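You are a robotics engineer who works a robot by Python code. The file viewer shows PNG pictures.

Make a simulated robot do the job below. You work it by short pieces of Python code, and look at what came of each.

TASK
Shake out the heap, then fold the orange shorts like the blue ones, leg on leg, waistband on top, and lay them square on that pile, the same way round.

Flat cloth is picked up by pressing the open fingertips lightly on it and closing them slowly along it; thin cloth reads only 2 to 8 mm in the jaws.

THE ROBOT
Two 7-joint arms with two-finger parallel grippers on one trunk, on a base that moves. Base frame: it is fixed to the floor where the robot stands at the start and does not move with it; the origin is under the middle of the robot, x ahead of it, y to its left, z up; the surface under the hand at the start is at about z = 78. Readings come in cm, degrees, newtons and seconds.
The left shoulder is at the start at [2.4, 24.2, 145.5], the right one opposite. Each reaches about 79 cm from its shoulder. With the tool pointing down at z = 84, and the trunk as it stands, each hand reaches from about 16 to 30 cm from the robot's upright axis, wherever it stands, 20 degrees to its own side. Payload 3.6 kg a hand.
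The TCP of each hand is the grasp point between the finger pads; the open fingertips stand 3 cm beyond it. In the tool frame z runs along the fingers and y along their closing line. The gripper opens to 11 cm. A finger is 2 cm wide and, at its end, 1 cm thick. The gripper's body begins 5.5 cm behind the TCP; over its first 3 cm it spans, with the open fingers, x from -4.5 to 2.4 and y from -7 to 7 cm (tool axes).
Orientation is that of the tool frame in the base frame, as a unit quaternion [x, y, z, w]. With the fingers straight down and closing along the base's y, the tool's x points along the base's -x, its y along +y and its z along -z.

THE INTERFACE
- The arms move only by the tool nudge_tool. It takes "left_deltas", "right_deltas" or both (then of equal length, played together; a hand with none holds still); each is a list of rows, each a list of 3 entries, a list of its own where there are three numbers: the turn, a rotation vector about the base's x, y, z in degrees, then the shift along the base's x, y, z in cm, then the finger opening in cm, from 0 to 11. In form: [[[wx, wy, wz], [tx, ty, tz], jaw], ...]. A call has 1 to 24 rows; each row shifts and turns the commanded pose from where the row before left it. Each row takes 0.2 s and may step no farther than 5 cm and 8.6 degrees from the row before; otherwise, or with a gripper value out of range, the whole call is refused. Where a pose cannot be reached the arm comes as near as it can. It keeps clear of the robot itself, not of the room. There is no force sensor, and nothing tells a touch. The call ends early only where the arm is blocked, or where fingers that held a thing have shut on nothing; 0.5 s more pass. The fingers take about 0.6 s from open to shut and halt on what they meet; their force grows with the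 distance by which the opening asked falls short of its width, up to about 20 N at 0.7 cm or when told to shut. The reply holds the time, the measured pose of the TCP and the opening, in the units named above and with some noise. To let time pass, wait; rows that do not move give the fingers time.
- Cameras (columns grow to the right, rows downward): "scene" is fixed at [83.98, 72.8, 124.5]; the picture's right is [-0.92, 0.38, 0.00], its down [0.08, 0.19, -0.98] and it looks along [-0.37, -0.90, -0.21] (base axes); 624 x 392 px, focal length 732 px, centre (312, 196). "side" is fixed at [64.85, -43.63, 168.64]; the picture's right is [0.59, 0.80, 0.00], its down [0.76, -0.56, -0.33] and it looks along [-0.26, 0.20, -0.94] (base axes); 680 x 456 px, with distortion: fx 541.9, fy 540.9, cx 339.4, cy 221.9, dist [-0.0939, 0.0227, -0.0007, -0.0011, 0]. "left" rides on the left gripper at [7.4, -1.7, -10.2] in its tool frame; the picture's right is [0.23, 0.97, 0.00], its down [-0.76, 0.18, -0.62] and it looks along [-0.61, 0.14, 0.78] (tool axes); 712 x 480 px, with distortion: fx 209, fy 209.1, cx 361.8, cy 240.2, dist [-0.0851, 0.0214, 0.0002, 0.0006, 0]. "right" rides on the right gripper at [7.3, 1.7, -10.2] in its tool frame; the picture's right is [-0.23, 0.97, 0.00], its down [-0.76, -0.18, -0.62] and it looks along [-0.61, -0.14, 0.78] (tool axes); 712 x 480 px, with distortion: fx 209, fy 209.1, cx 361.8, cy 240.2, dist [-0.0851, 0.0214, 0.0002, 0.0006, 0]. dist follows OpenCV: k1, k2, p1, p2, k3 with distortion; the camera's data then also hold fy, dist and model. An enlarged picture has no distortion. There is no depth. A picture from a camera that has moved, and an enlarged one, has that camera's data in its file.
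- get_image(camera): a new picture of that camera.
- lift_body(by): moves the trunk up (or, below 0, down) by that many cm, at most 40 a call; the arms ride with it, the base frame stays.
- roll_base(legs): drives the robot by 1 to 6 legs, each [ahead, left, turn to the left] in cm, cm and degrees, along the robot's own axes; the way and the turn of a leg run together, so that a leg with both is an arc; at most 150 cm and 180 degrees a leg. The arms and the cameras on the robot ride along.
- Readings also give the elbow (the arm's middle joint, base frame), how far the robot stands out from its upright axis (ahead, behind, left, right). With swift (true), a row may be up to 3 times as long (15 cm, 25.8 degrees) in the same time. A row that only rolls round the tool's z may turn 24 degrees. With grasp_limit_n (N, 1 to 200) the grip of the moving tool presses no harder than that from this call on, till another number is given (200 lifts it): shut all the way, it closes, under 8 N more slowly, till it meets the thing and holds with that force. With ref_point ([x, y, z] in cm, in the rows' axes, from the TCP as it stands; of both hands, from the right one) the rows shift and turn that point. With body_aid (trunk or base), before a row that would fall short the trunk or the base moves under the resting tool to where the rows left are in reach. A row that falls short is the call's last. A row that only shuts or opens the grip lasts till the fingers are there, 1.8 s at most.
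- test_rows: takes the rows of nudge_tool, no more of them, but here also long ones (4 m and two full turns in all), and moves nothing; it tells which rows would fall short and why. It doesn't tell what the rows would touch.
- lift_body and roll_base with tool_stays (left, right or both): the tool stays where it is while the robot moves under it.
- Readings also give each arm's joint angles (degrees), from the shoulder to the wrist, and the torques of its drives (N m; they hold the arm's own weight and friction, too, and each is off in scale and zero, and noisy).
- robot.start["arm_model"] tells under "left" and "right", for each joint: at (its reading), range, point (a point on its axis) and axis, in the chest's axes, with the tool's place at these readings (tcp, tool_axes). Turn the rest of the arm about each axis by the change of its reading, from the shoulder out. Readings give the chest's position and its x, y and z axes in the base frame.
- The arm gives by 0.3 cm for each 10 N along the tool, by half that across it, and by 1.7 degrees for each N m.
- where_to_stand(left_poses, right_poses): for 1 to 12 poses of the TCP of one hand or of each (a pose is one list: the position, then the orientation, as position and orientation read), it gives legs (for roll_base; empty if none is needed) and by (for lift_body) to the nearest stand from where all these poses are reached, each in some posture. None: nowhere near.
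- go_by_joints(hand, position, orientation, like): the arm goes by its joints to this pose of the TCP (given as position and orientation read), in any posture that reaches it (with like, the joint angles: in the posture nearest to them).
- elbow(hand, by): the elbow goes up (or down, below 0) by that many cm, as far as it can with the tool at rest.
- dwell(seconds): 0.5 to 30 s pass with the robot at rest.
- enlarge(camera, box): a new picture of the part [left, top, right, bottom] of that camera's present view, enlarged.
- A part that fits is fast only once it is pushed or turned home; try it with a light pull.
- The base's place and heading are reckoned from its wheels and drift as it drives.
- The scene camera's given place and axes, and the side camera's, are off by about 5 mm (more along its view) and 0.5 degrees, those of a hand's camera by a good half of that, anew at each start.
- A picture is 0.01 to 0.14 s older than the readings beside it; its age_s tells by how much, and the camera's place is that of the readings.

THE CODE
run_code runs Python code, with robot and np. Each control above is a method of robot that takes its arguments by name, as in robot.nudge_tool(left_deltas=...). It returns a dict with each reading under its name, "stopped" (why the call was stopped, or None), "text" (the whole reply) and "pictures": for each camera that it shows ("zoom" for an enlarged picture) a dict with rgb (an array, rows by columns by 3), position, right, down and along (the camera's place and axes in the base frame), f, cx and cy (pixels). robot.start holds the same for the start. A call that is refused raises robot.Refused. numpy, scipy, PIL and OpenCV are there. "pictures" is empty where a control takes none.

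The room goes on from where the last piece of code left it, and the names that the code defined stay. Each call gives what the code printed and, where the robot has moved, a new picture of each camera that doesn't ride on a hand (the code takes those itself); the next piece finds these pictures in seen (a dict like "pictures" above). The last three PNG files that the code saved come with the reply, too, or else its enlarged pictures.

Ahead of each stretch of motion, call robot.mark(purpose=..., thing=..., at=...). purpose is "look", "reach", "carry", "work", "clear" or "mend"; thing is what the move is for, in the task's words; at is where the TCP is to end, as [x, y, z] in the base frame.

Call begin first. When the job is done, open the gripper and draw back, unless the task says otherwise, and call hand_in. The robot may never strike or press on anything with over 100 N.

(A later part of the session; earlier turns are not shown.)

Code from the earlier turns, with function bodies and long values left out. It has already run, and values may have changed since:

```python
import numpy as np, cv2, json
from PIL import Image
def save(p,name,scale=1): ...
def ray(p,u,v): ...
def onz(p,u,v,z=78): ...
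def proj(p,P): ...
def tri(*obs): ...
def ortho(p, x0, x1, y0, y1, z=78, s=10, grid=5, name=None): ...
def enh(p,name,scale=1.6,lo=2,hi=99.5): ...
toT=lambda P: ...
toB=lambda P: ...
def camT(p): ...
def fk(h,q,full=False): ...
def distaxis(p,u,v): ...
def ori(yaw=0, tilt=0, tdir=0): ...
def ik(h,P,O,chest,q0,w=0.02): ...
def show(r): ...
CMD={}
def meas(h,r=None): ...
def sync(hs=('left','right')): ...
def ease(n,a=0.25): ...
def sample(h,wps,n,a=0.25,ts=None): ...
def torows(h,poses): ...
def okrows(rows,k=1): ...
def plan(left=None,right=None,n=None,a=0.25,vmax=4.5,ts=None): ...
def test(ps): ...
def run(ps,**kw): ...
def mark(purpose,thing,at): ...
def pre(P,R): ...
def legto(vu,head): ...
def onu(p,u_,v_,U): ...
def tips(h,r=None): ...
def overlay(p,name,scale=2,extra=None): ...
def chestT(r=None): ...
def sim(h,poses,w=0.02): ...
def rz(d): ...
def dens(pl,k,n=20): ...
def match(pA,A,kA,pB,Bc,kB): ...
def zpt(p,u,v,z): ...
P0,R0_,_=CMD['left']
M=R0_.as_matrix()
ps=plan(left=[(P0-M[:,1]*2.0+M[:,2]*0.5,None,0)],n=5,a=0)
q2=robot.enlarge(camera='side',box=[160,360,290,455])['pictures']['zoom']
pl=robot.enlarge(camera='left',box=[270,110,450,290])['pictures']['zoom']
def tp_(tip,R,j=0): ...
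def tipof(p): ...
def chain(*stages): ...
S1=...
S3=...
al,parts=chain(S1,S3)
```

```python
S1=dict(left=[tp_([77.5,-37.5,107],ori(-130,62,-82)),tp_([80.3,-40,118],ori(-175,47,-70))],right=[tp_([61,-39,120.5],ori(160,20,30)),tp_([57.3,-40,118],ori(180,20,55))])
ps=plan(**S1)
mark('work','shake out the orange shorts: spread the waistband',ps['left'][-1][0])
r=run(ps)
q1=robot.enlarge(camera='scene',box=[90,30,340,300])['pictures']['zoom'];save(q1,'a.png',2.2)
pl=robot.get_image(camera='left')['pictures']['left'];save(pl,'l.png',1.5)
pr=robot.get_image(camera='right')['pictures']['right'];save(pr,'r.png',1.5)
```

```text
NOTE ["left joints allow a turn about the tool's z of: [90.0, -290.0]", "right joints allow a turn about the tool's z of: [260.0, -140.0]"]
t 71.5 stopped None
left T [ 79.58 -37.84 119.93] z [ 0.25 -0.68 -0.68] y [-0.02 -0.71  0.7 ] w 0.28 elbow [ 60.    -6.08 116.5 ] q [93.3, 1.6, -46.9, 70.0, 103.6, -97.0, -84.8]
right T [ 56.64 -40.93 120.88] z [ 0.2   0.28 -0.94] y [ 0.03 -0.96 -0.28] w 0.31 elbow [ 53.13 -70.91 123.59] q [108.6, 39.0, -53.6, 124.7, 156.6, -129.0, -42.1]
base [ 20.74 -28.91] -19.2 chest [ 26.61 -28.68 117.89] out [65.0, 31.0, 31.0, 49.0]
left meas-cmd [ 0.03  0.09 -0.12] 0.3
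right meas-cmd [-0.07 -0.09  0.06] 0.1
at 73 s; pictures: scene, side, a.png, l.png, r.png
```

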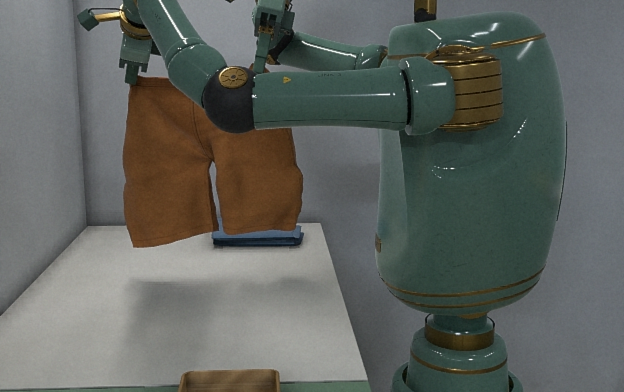

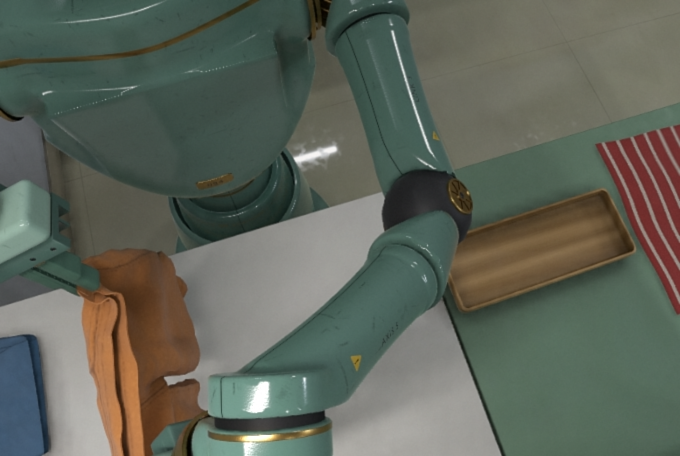

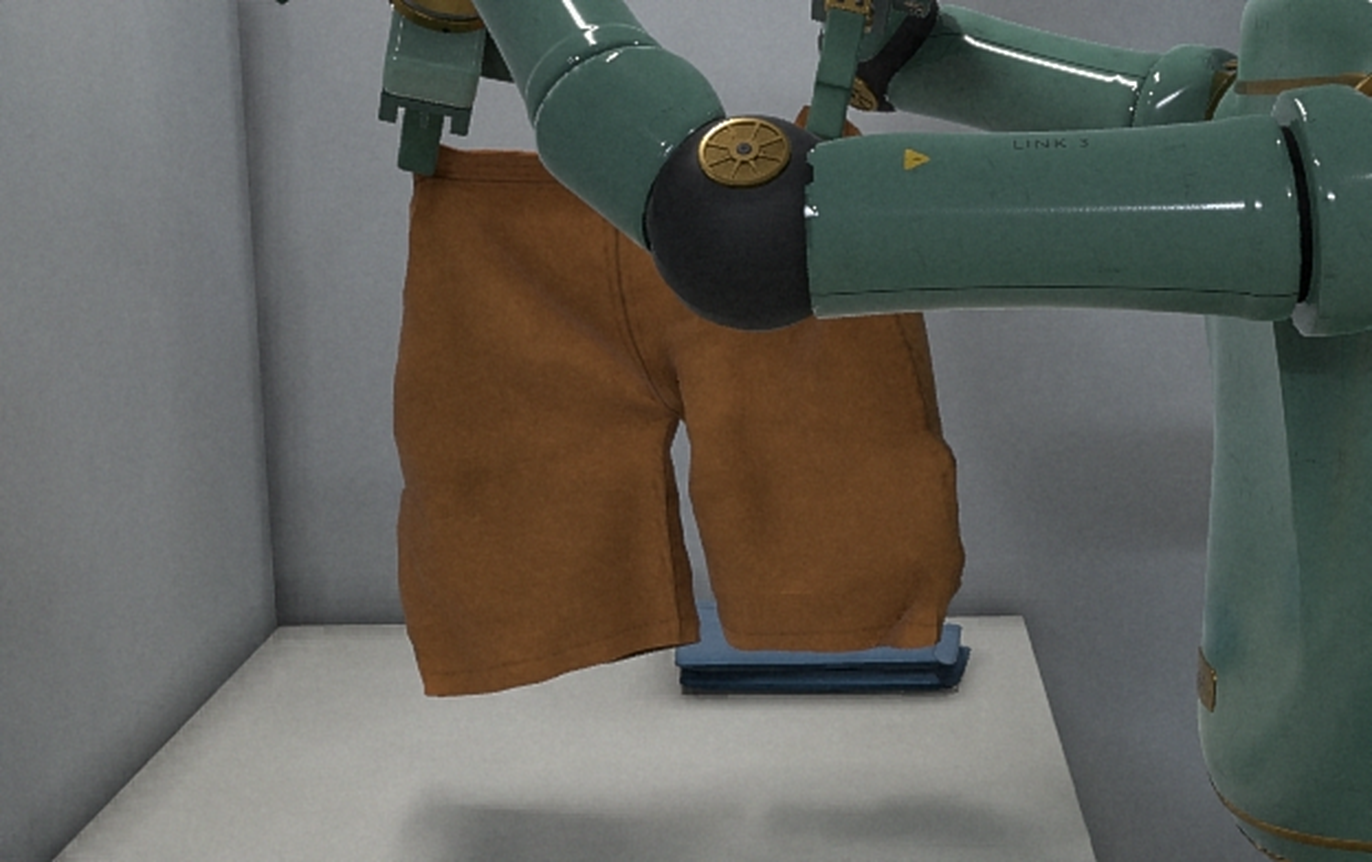

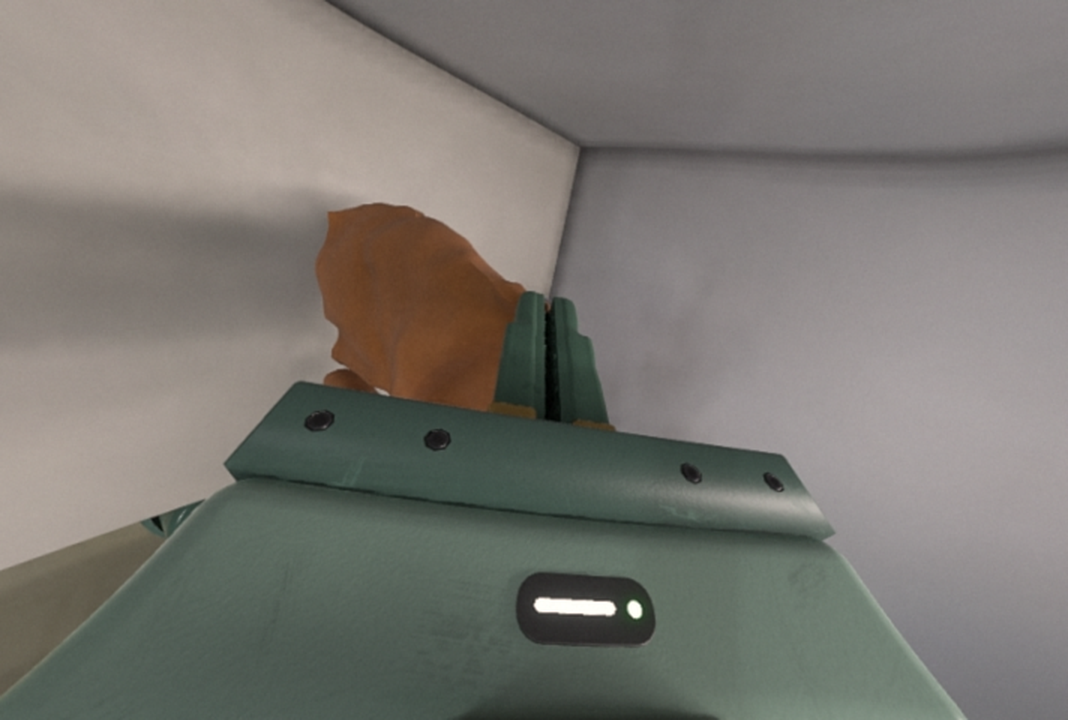

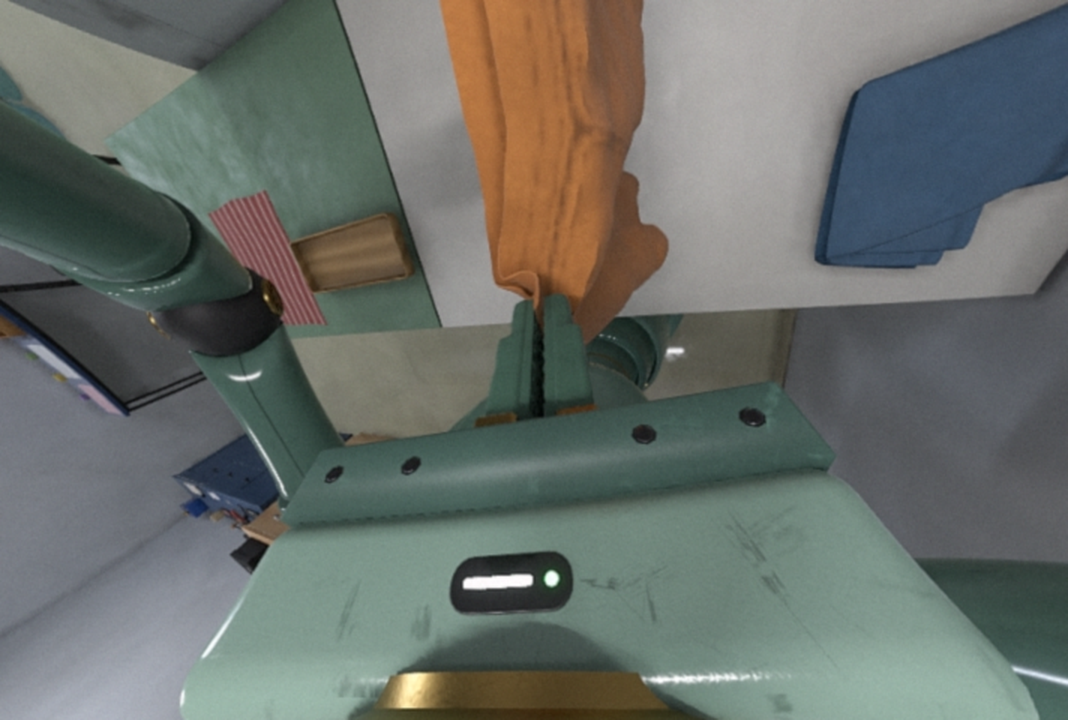

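```python
offs=[(8,6),(8,6),(0,-4),(0,-4),(9,6),(9,6),(0,-4),(0,-4),(9,6),(9,6),(0,-4),(0,-4),(-1,-3)]
ps={h:[(CMD[h][0]+np.array([0,a,b]),CMD[h][1],0) for a,b in offs] for h in ('left','right')}
rr=test(ps)
if 'every row' in rr['text']:
    mark('work','shake out the orange shorts',ps['left'][-1][0])
    r=run(ps,swift=True)
    q1=robot.enlarge(camera='scene',box=[90,30,340,300])['pictures']['zoom'];save(q1,'a.png',2.2)
    q2=robot.enlarge(camera='side',box=[40,220,280,456])['pictures']['zoom'];save(q2,'b.png',2)
    pl=robot.enlarge(camera='left',box=[180,100,460,300])['pictures']['zoom'];save(pl,'l.png',1.5)
```

```text
13 rows: every row is in reach
NOTE ["left joints allow a turn about the tool's z of: [80.0, -260.0]", "right joints allow a turn about the tool's z of: [270.0, -140.0]"]
t 79.7 stopped None
left T [ 79.56 -38.93 116.98] z [ 0.25 -0.68 -0.68] y [-0.01 -0.71  0.71] w 0.28 elbow [ 59.83  -6.8  114.11] q [88.9, 0.2, -46.2, 71.4, 99.0, -95.7, -85.6]
right T [ 56.66 -41.98 117.81] z [ 0.2   0.28 -0.94] y [ 0.03 -0.96 -0.28] w 0.31 elbow [ 52.74 -72.21 120.9 ] q [102.4, 41.8, -52.0, 129.3, 152.8, -128.2, -43.2]
base [ 20.74 -28.91] -19.2 chest [ 26.62 -28.66 117.86] out [65.0, 31.0, 31.0, 51.0]
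left meas-cmd [ 0.01  0.01 -0.07] 0.3
right meas-cmd [-0.05 -0.14 -0.01] 0.1
at 81 s; pictures: scene, side, a.png, b.png, l.png
```

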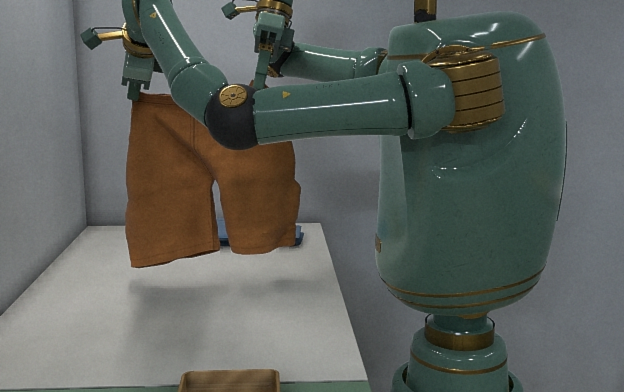

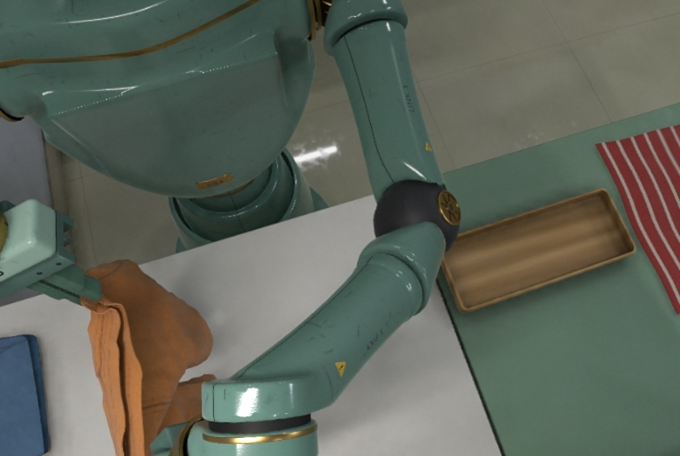

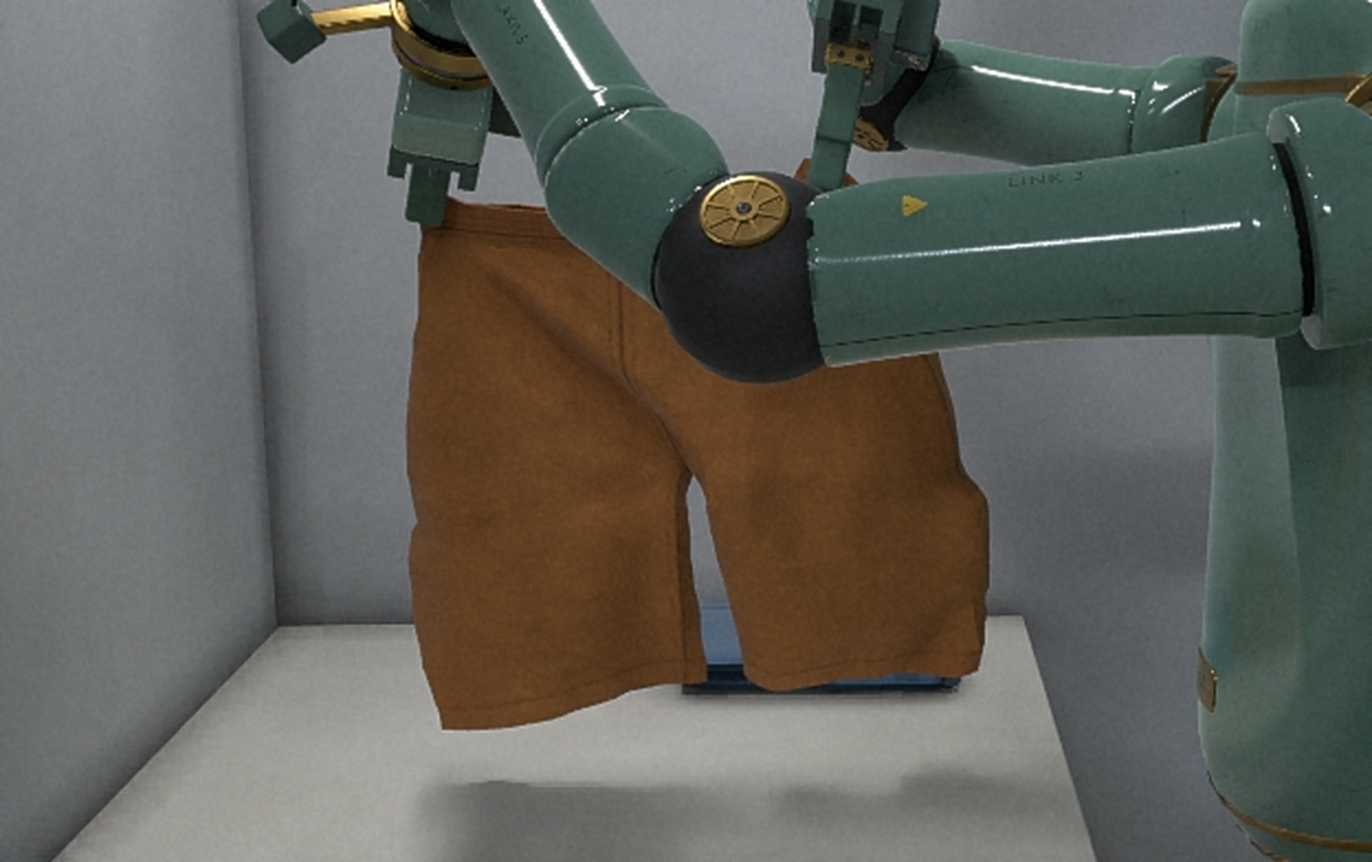

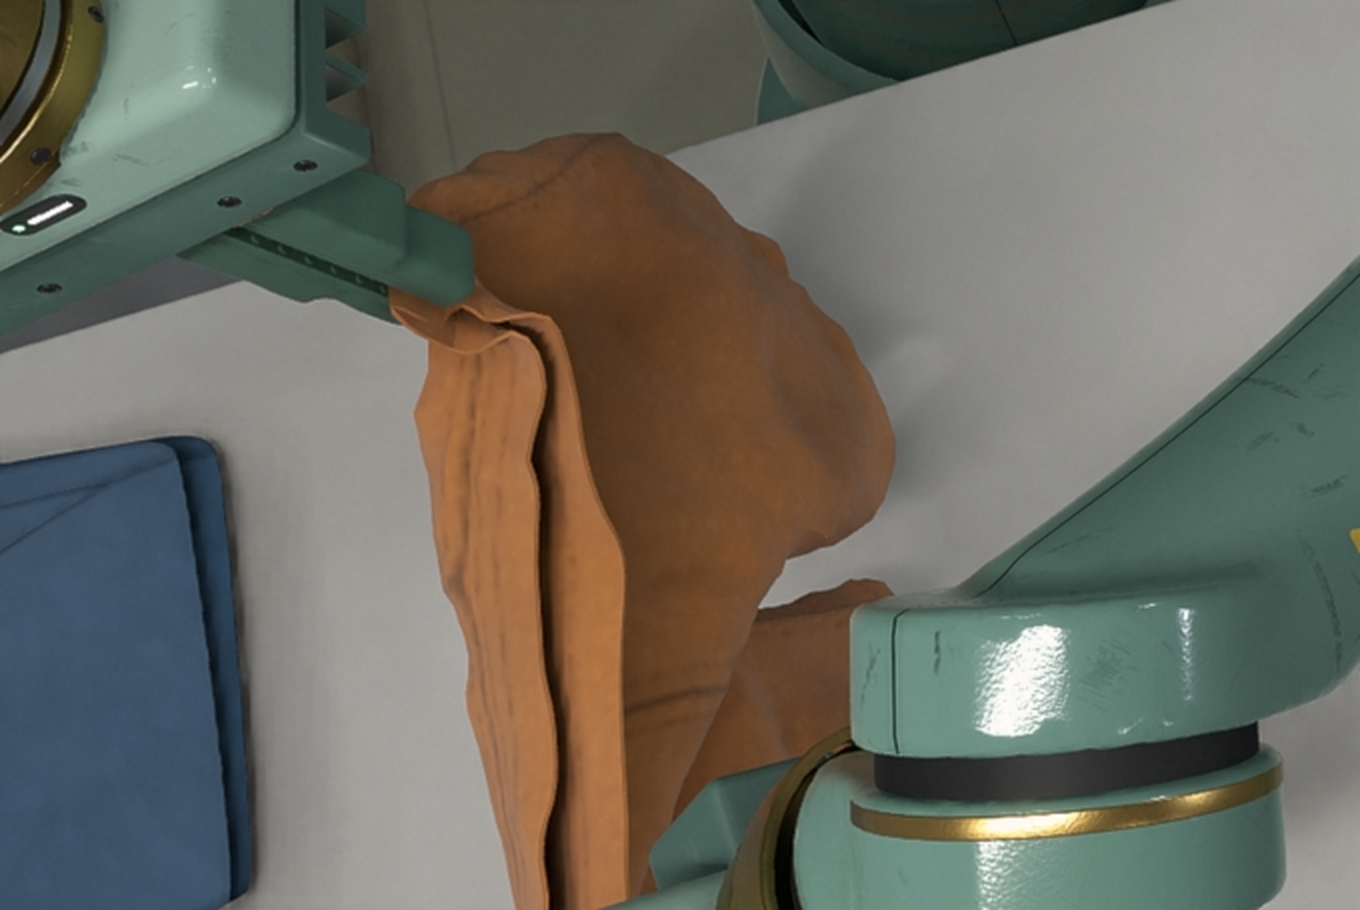

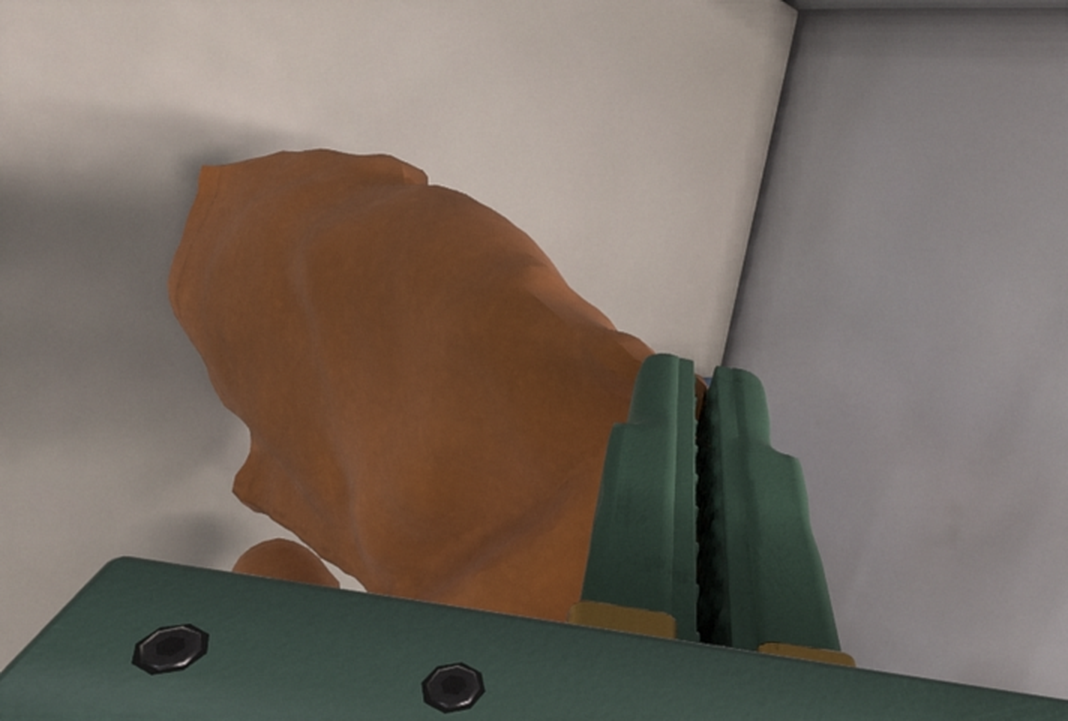

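```python
S3=dict(left=[tp_([80.8,-45,111],ori(-178,50,-65)),tp_([80.5,-39,106],ori(-178,48,-65)),tp_([79.2,-16.5,82.5],ori(-175,36,-65)),tp_([78.9,-12.5,79.7],ori(-175,35,-65))],
        right=[tp_([57.8,-45,111],ori(190,15,70)),tp_([57.5,-39,106],ori(200,15,70)),tp_([55.9,-16.5,82.5],ori(252,15,80)),tp_([55.5,-12.5,79.5],ori(258,15,80))],n=22,a=0.15,ts=[0.13,0.28,0.89,1])
ps=plan(**S3);rr=test(ps)
print([round(float(np.linalg.norm(tipof(a)-tipof(b))),1) for a,b in zip(ps['left'],ps['right'])],okrows(torows('right',ps['right'])))
for (q,e,el),p in list(zip(sim('right',ps['right']),ps['right']))[1::4]: print(tipof(p).round(0),q.round(0),round(e,2),el.round(0))
if 'every row' in rr['text']:
    mark('work','orange shorts: lay them out flat',ps['left'][-1][0])
    r=run(ps)
    pl=robot.get_image(camera='left')['pictures']['left'];save(pl,'l.png',1.5)
    pr=robot.get_image(camera='right')['pictures']['right'];save(pr,'r.png',1.5)
```

```text
22 rows: every row is in reach
[23.0, 22.9, 22.9, 23.0, 23.0, 23.0, 23.0, 23.0, 23.0, 23.1, 23.1, 23.1, 23.1, 23.2, 23.2, 23.2, 23.2, 23.3, 23.3, 23.4, 23.4, 23.4] True
[ 58. -43. 114.] [  99.   45.  -51.  129.  154. -130.  -49.] 0.0 [ 52. -74. 119.]
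[ 58. -41. 107.] [  87.   39.  -51.  131.  147. -133.  -59.] 0.0 [ 54. -71. 114.]
[ 57. -33. 100.] [  73.   23.  -57.  129.  130. -138.  -67.] 0.0 [ 56. -63. 106.]
[ 57. -25.  91.] [  54.    7.  -59.  120.  109. -145.  -89.] 0.0 [ 51. -55.  97.]
[ 56. -17.  83.] [  41.   -5.  -61.  103.   81. -133. -127.] 0.0 [ 46. -48.  92.]
[ 56. -12.  80.] [  41.  -11.  -66.   90.   69. -118. -144.] 0.0 [ 46. -44.  93.]
NOTE ["left joints allow a turn about the tool's z of: [40.0, -300.0]", "right joints allow a turn about the tool's z of: [30.0, -30.0]"]
t 90.6 stopped None
left T [ 78.24 -10.93  82.16] z [ 0.25 -0.52 -0.82] y [ 0.01 -0.84  0.54] w 0.28 elbow [47.34 11.46 97.99] q [47.9, 34.8, -44.1, 82.5, 91.7, -76.5, -127.5]
right T [ 55.35 -13.34  82.38] z [ 0.04  0.25 -0.97] y [ 0.98 -0.21 -0.01] w 0.31 elbow [ 45.97 -44.74  93.  ] q [42.5, -10.5, -67.1, 90.0, 70.0, -118.0, -142.8]
base [ 20.74 -28.91] -19.2 chest [ 26.61 -28.64 117.81] out [64.0, 31.0, 48.0, 30.0]
left meas-cmd [0.06 0.01 0.  ] 0.4
right meas-cmd [-0.02 -0.08 -0.02] 0.3
at 91 s; pictures: scene, side, l.png, r.png
```

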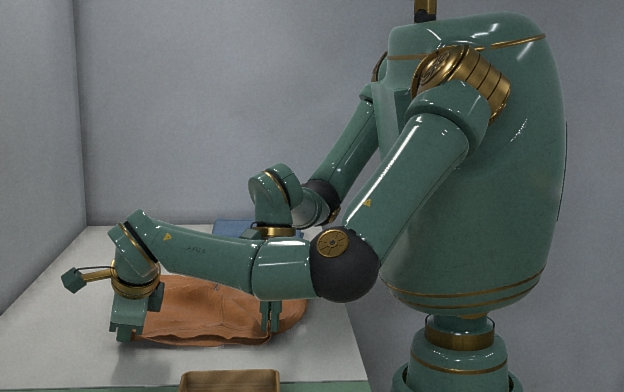

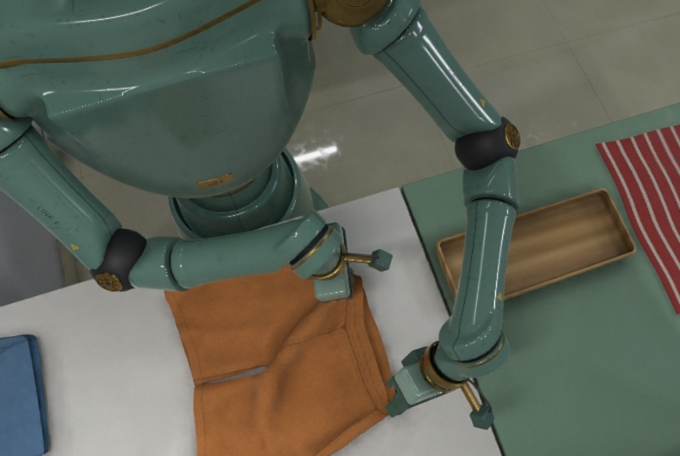

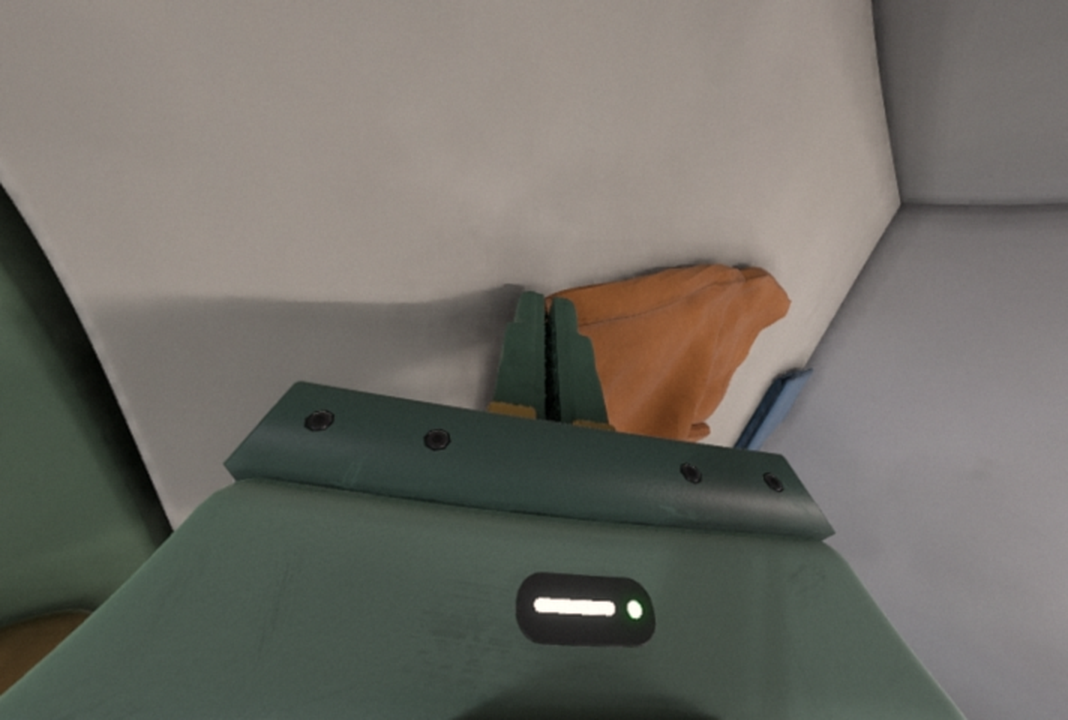

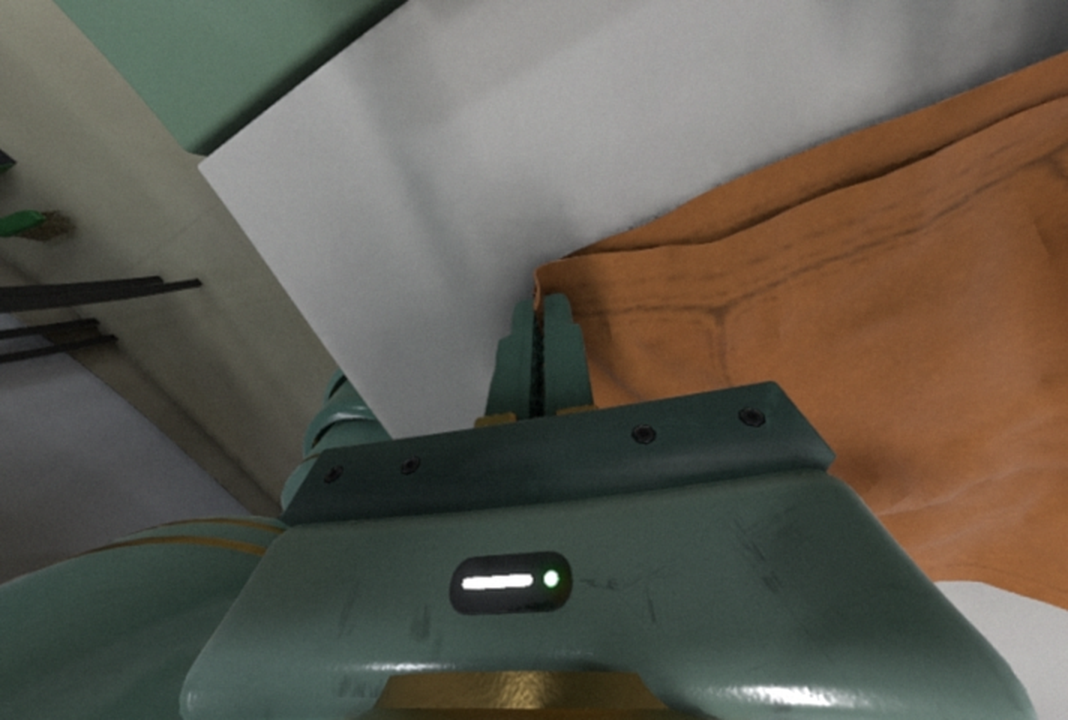

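```python
q2=robot.enlarge(camera='side',box=[140,245,430,456])['pictures']['zoom'];save(q2,'b.png',2)
q1=robot.enlarge(camera='scene',box=[90,255,330,370])['pictures']['zoom'];save(q1,'a.png',2)
ortho(camT(q2),40,92,-55,-3,z=78.5,s=18,grid=5,name='o.png')
```

```text
at 91 s; pictures: b.png, a.png, o.png
```

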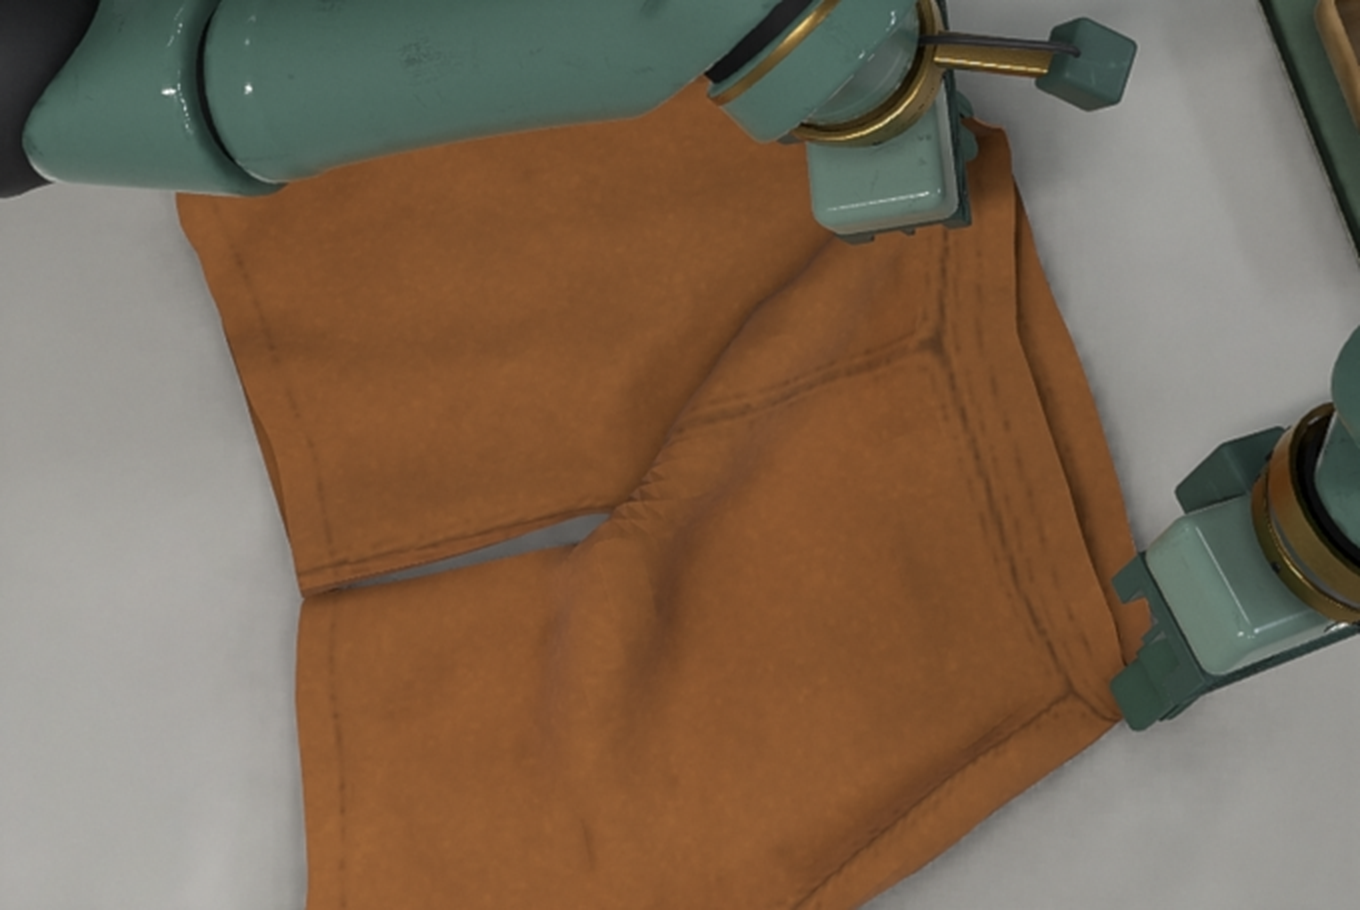

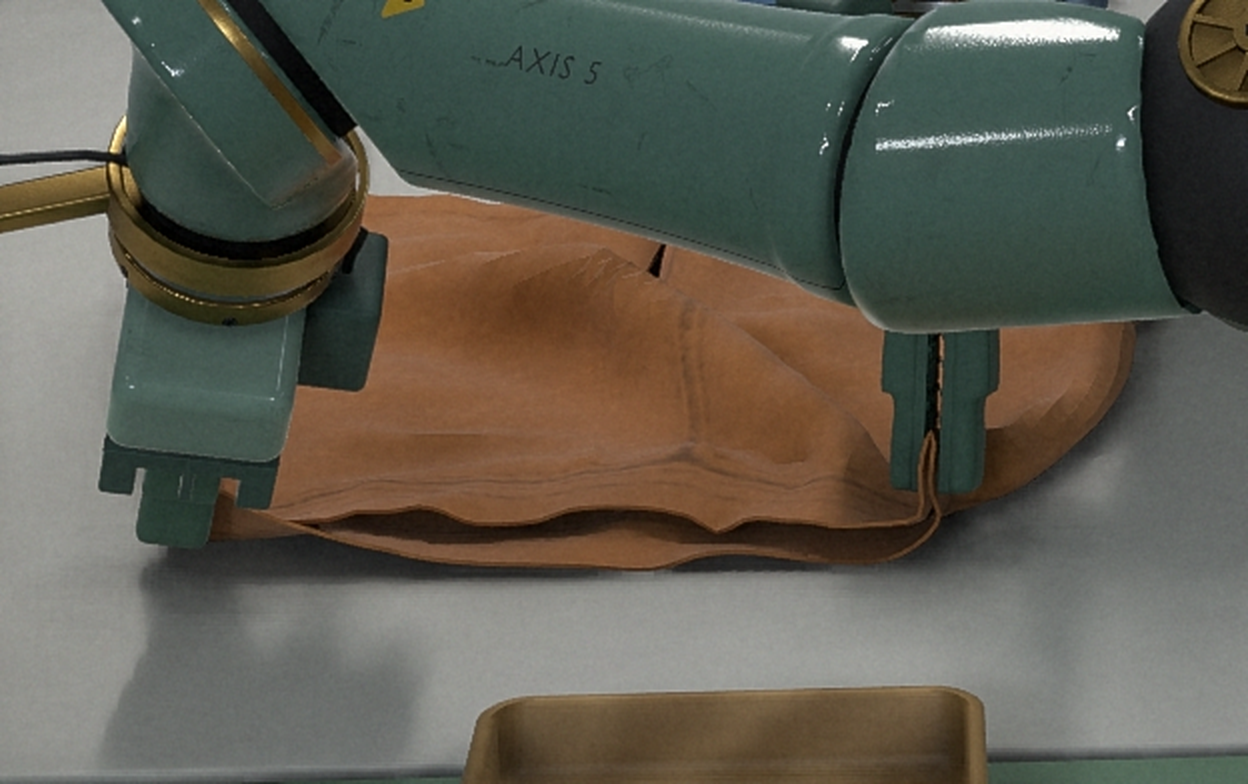

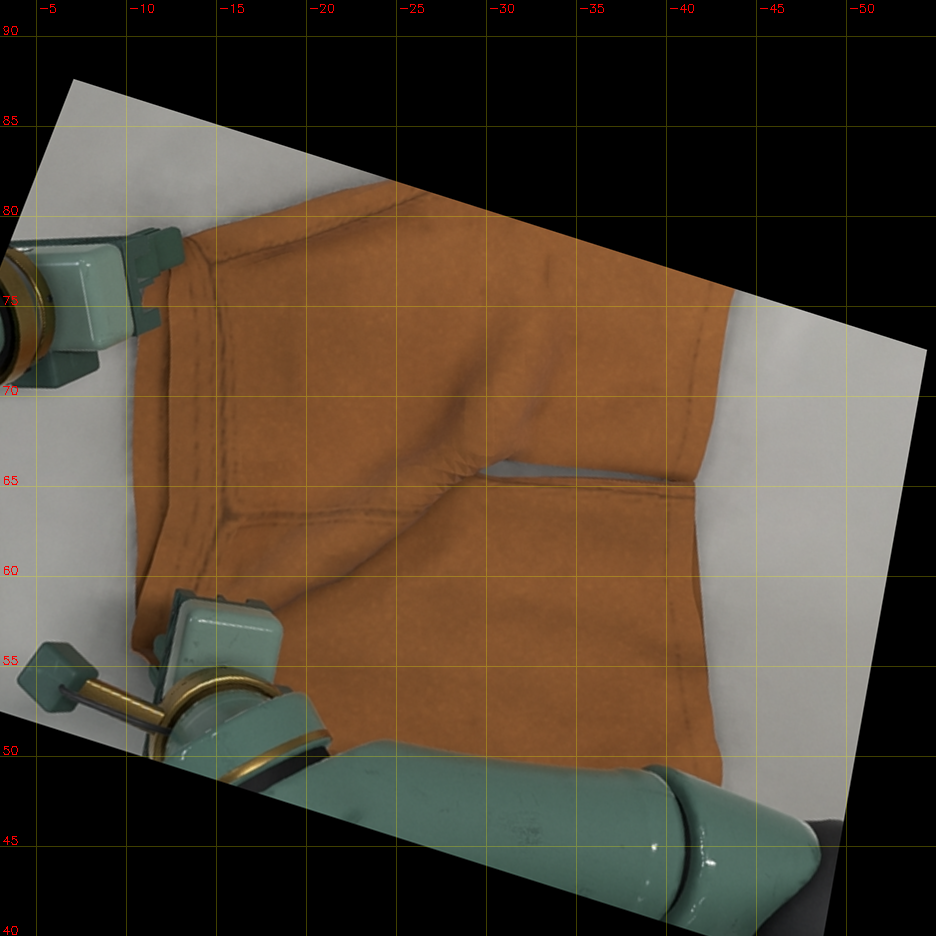

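```python
L0,R0p=CMD['left'],CMD['right']
zl=L0[1].as_matrix()[:,2]
st1=dict(left=[(L0[0]-0.3*zl,None,3.0)],right=[(R0p[0]+[0,0,0.3],None,3.0)],n=3,a=0)
st2=dict(left=[(L0[0]-3.5*zl,None,3.5),([78.5,-11.5,88],ori(-140,15,-65),4.5),([78,-14,90],ori(-90),5)],
         right=[(R0p[0]+[0,-0.5,6],ori(250,12,80),3.5),([62,-28,94],ori(180,8,40),4.5),([76,-45,95],ori(90,10,0),5)],n=21,a=0.12,ts=[0.14,0.55,1])
al,parts=chain(st1,st2);rr=test(al);print(max(np.linalg.norm(x[0]) for x in torows('right',al['right'])))
if 'every row' in rr['text']:
    mark('clear','orange shorts: let go of the waistband',al['left'][-1][0])
    r=run(al,swift=True)
    q2=robot.enlarge(camera='side',box=[140,245,430,456])['pictures']['zoom'];save(q2,'b.png',2)
    pl=robot.get_image(camera='left')['pictures']['left'];save(pl,'l.png',1.5)
    pr=robot.get_image(camera='right')['pictures']['right'];save(pr,'r.png',1.5)
```

```text
24 rows: every row is in reach
10.530637574411173
NOTE ["left joints allow a turn about the tool's z of: [170.0, -180.0]", "right joints allow a turn about the tool's z of: [170.0, -190.0]"]
t 95.9 stopped None
left T [ 77.98 -13.95  89.95] z [-0.  0. -1.] y [ 1.  0. -0.] w 5.08 elbow [ 56.76   5.6  107.51] q [77.3, 24.4, -70.0, 76.5, 107.6, -117.2, -2.5]
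right T [ 75.98 -45.11  94.97] z [ 0.17 -0.01 -0.99] y [-0.99 -0.01 -0.17] w 4.96 elbow [ 54.5  -66.52 107.01] q [74.6, 30.2, -62.2, 94.2, 104.4, -124.2, 6.8]
base [ 20.74 -28.91] -19.2 chest [ 26.64 -28.64 117.76] out [62.0, 31.0, 42.0, 45.0]
left meas-cmd [-0.02  0.05 -0.05] 0.1
right meas-cmd [-0.02 -0.11 -0.03] 0.4
at 96 s; pictures: scene, side, b.png, l.png, r.png
```

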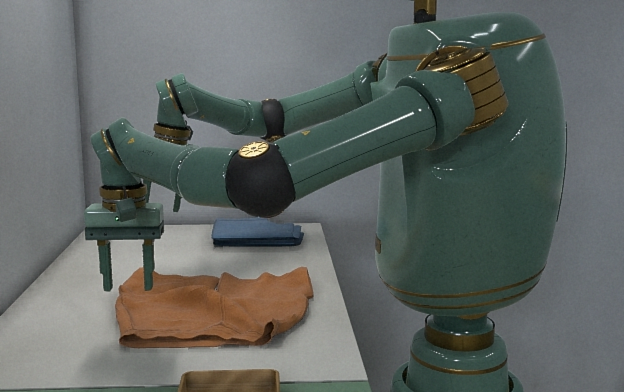

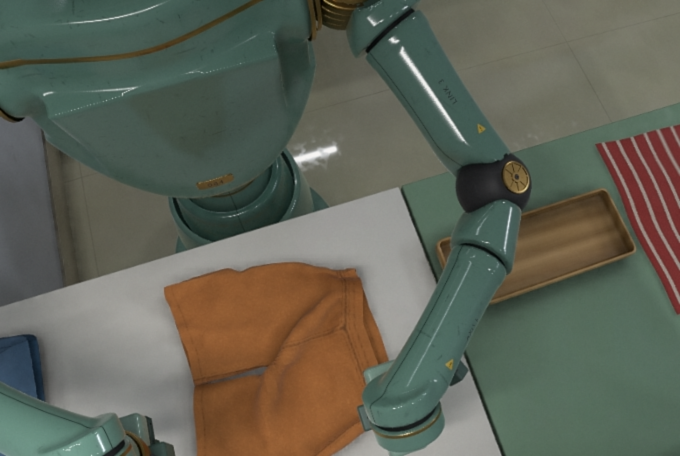

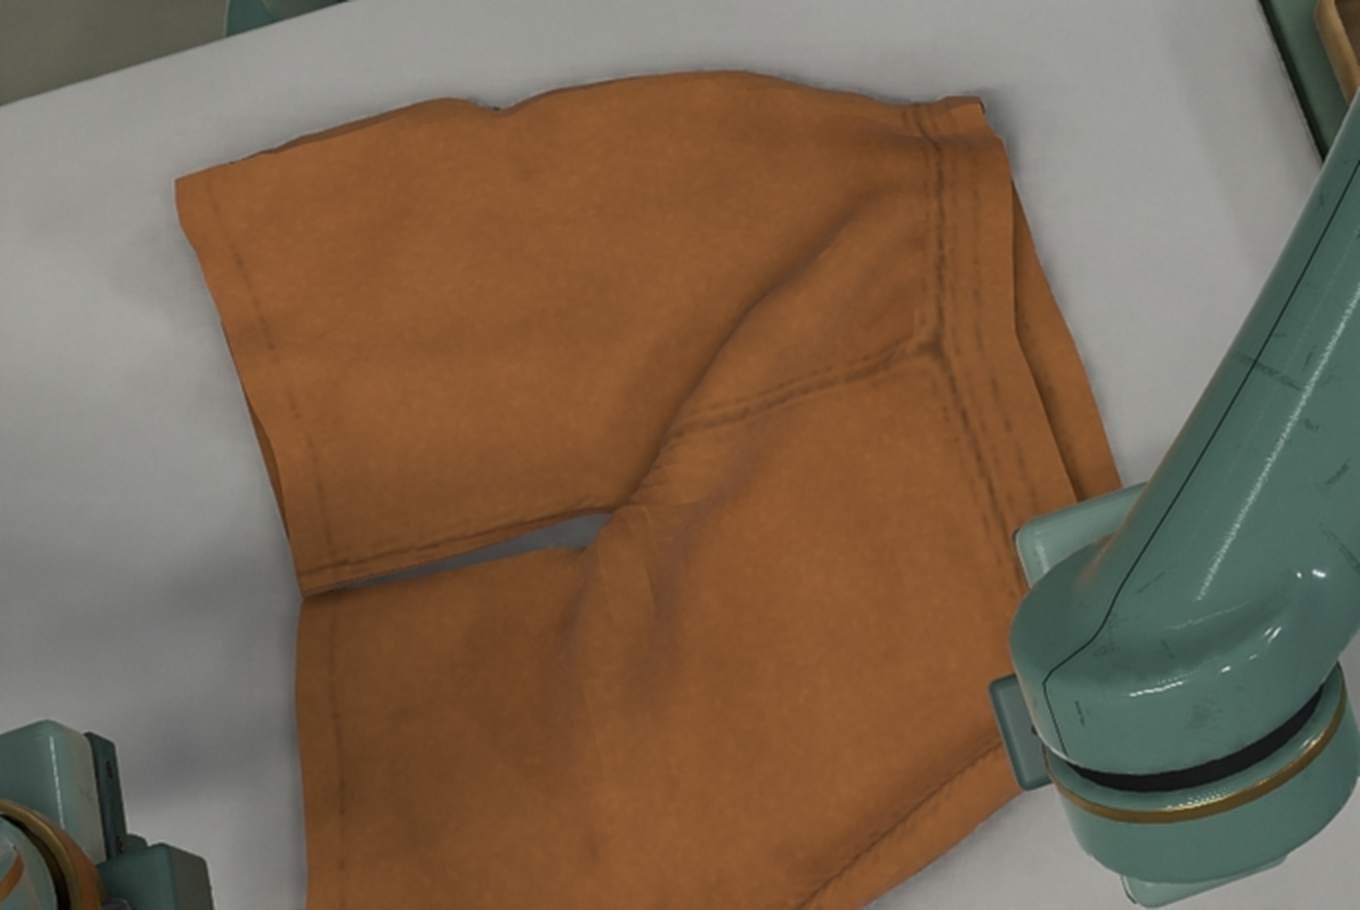

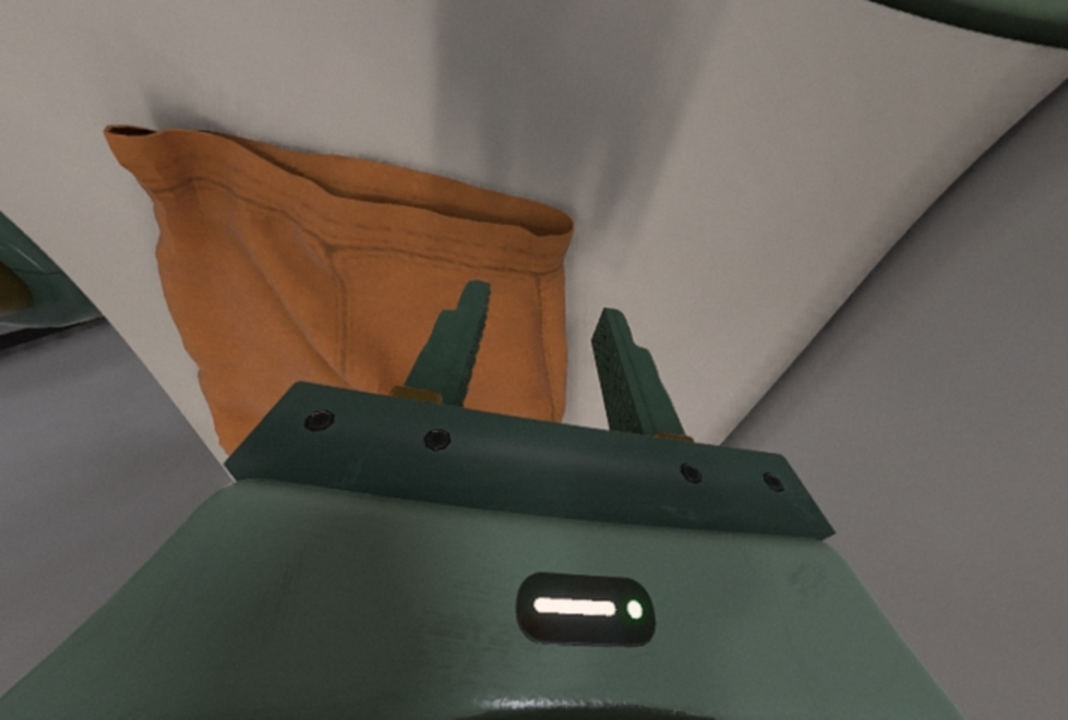

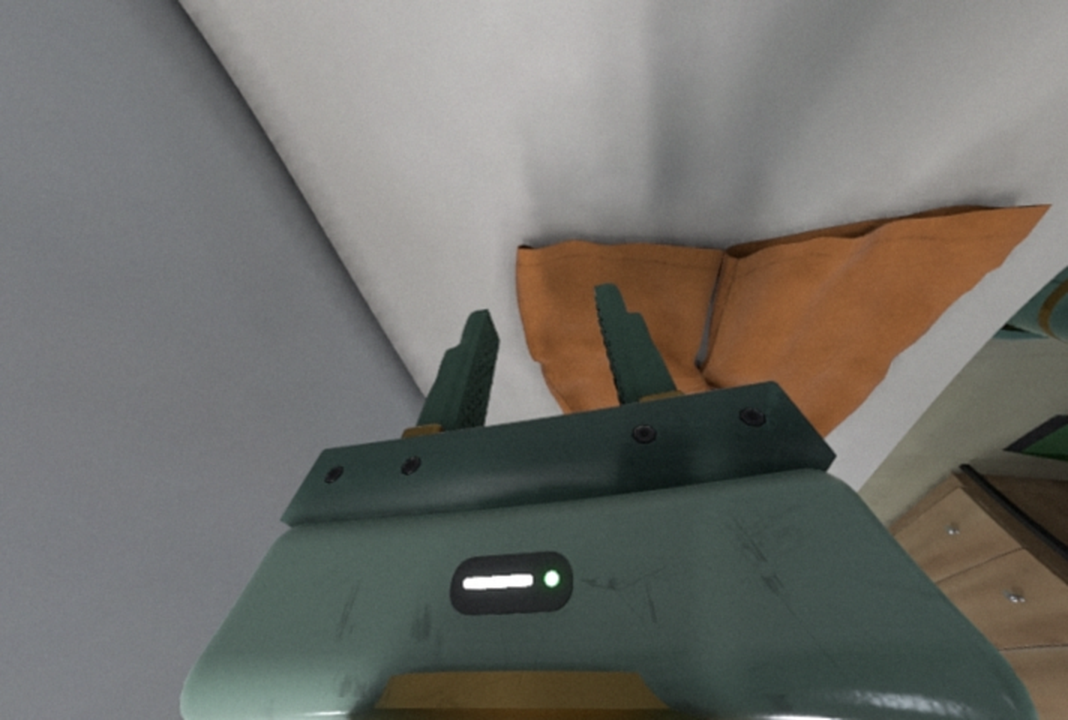

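```python
i1=ortho(camT(q2),43,90,-50,-5,z=79,s=14,grid=5);i2=ortho(camT(pl),43,90,-50,-5,z=79,s=14,grid=5);i3=ortho(camT(pr),43,90,-50,-5,z=79,s=14,grid=5)
Image.fromarray(np.hstack([i1,i2,i3])).save('o.png')
q1=robot.enlarge(camera='scene',box=[100,255,325,360])['pictures']['zoom'];enh(q1,'a.png',2.4)
pl2=robot.enlarge(camera='left',box=[200,90,420,290])['pictures']['zoom'];enh(pl2,'l.png',2)
```

```text
at 96 s; pictures: o.png, a.png, l.png
```

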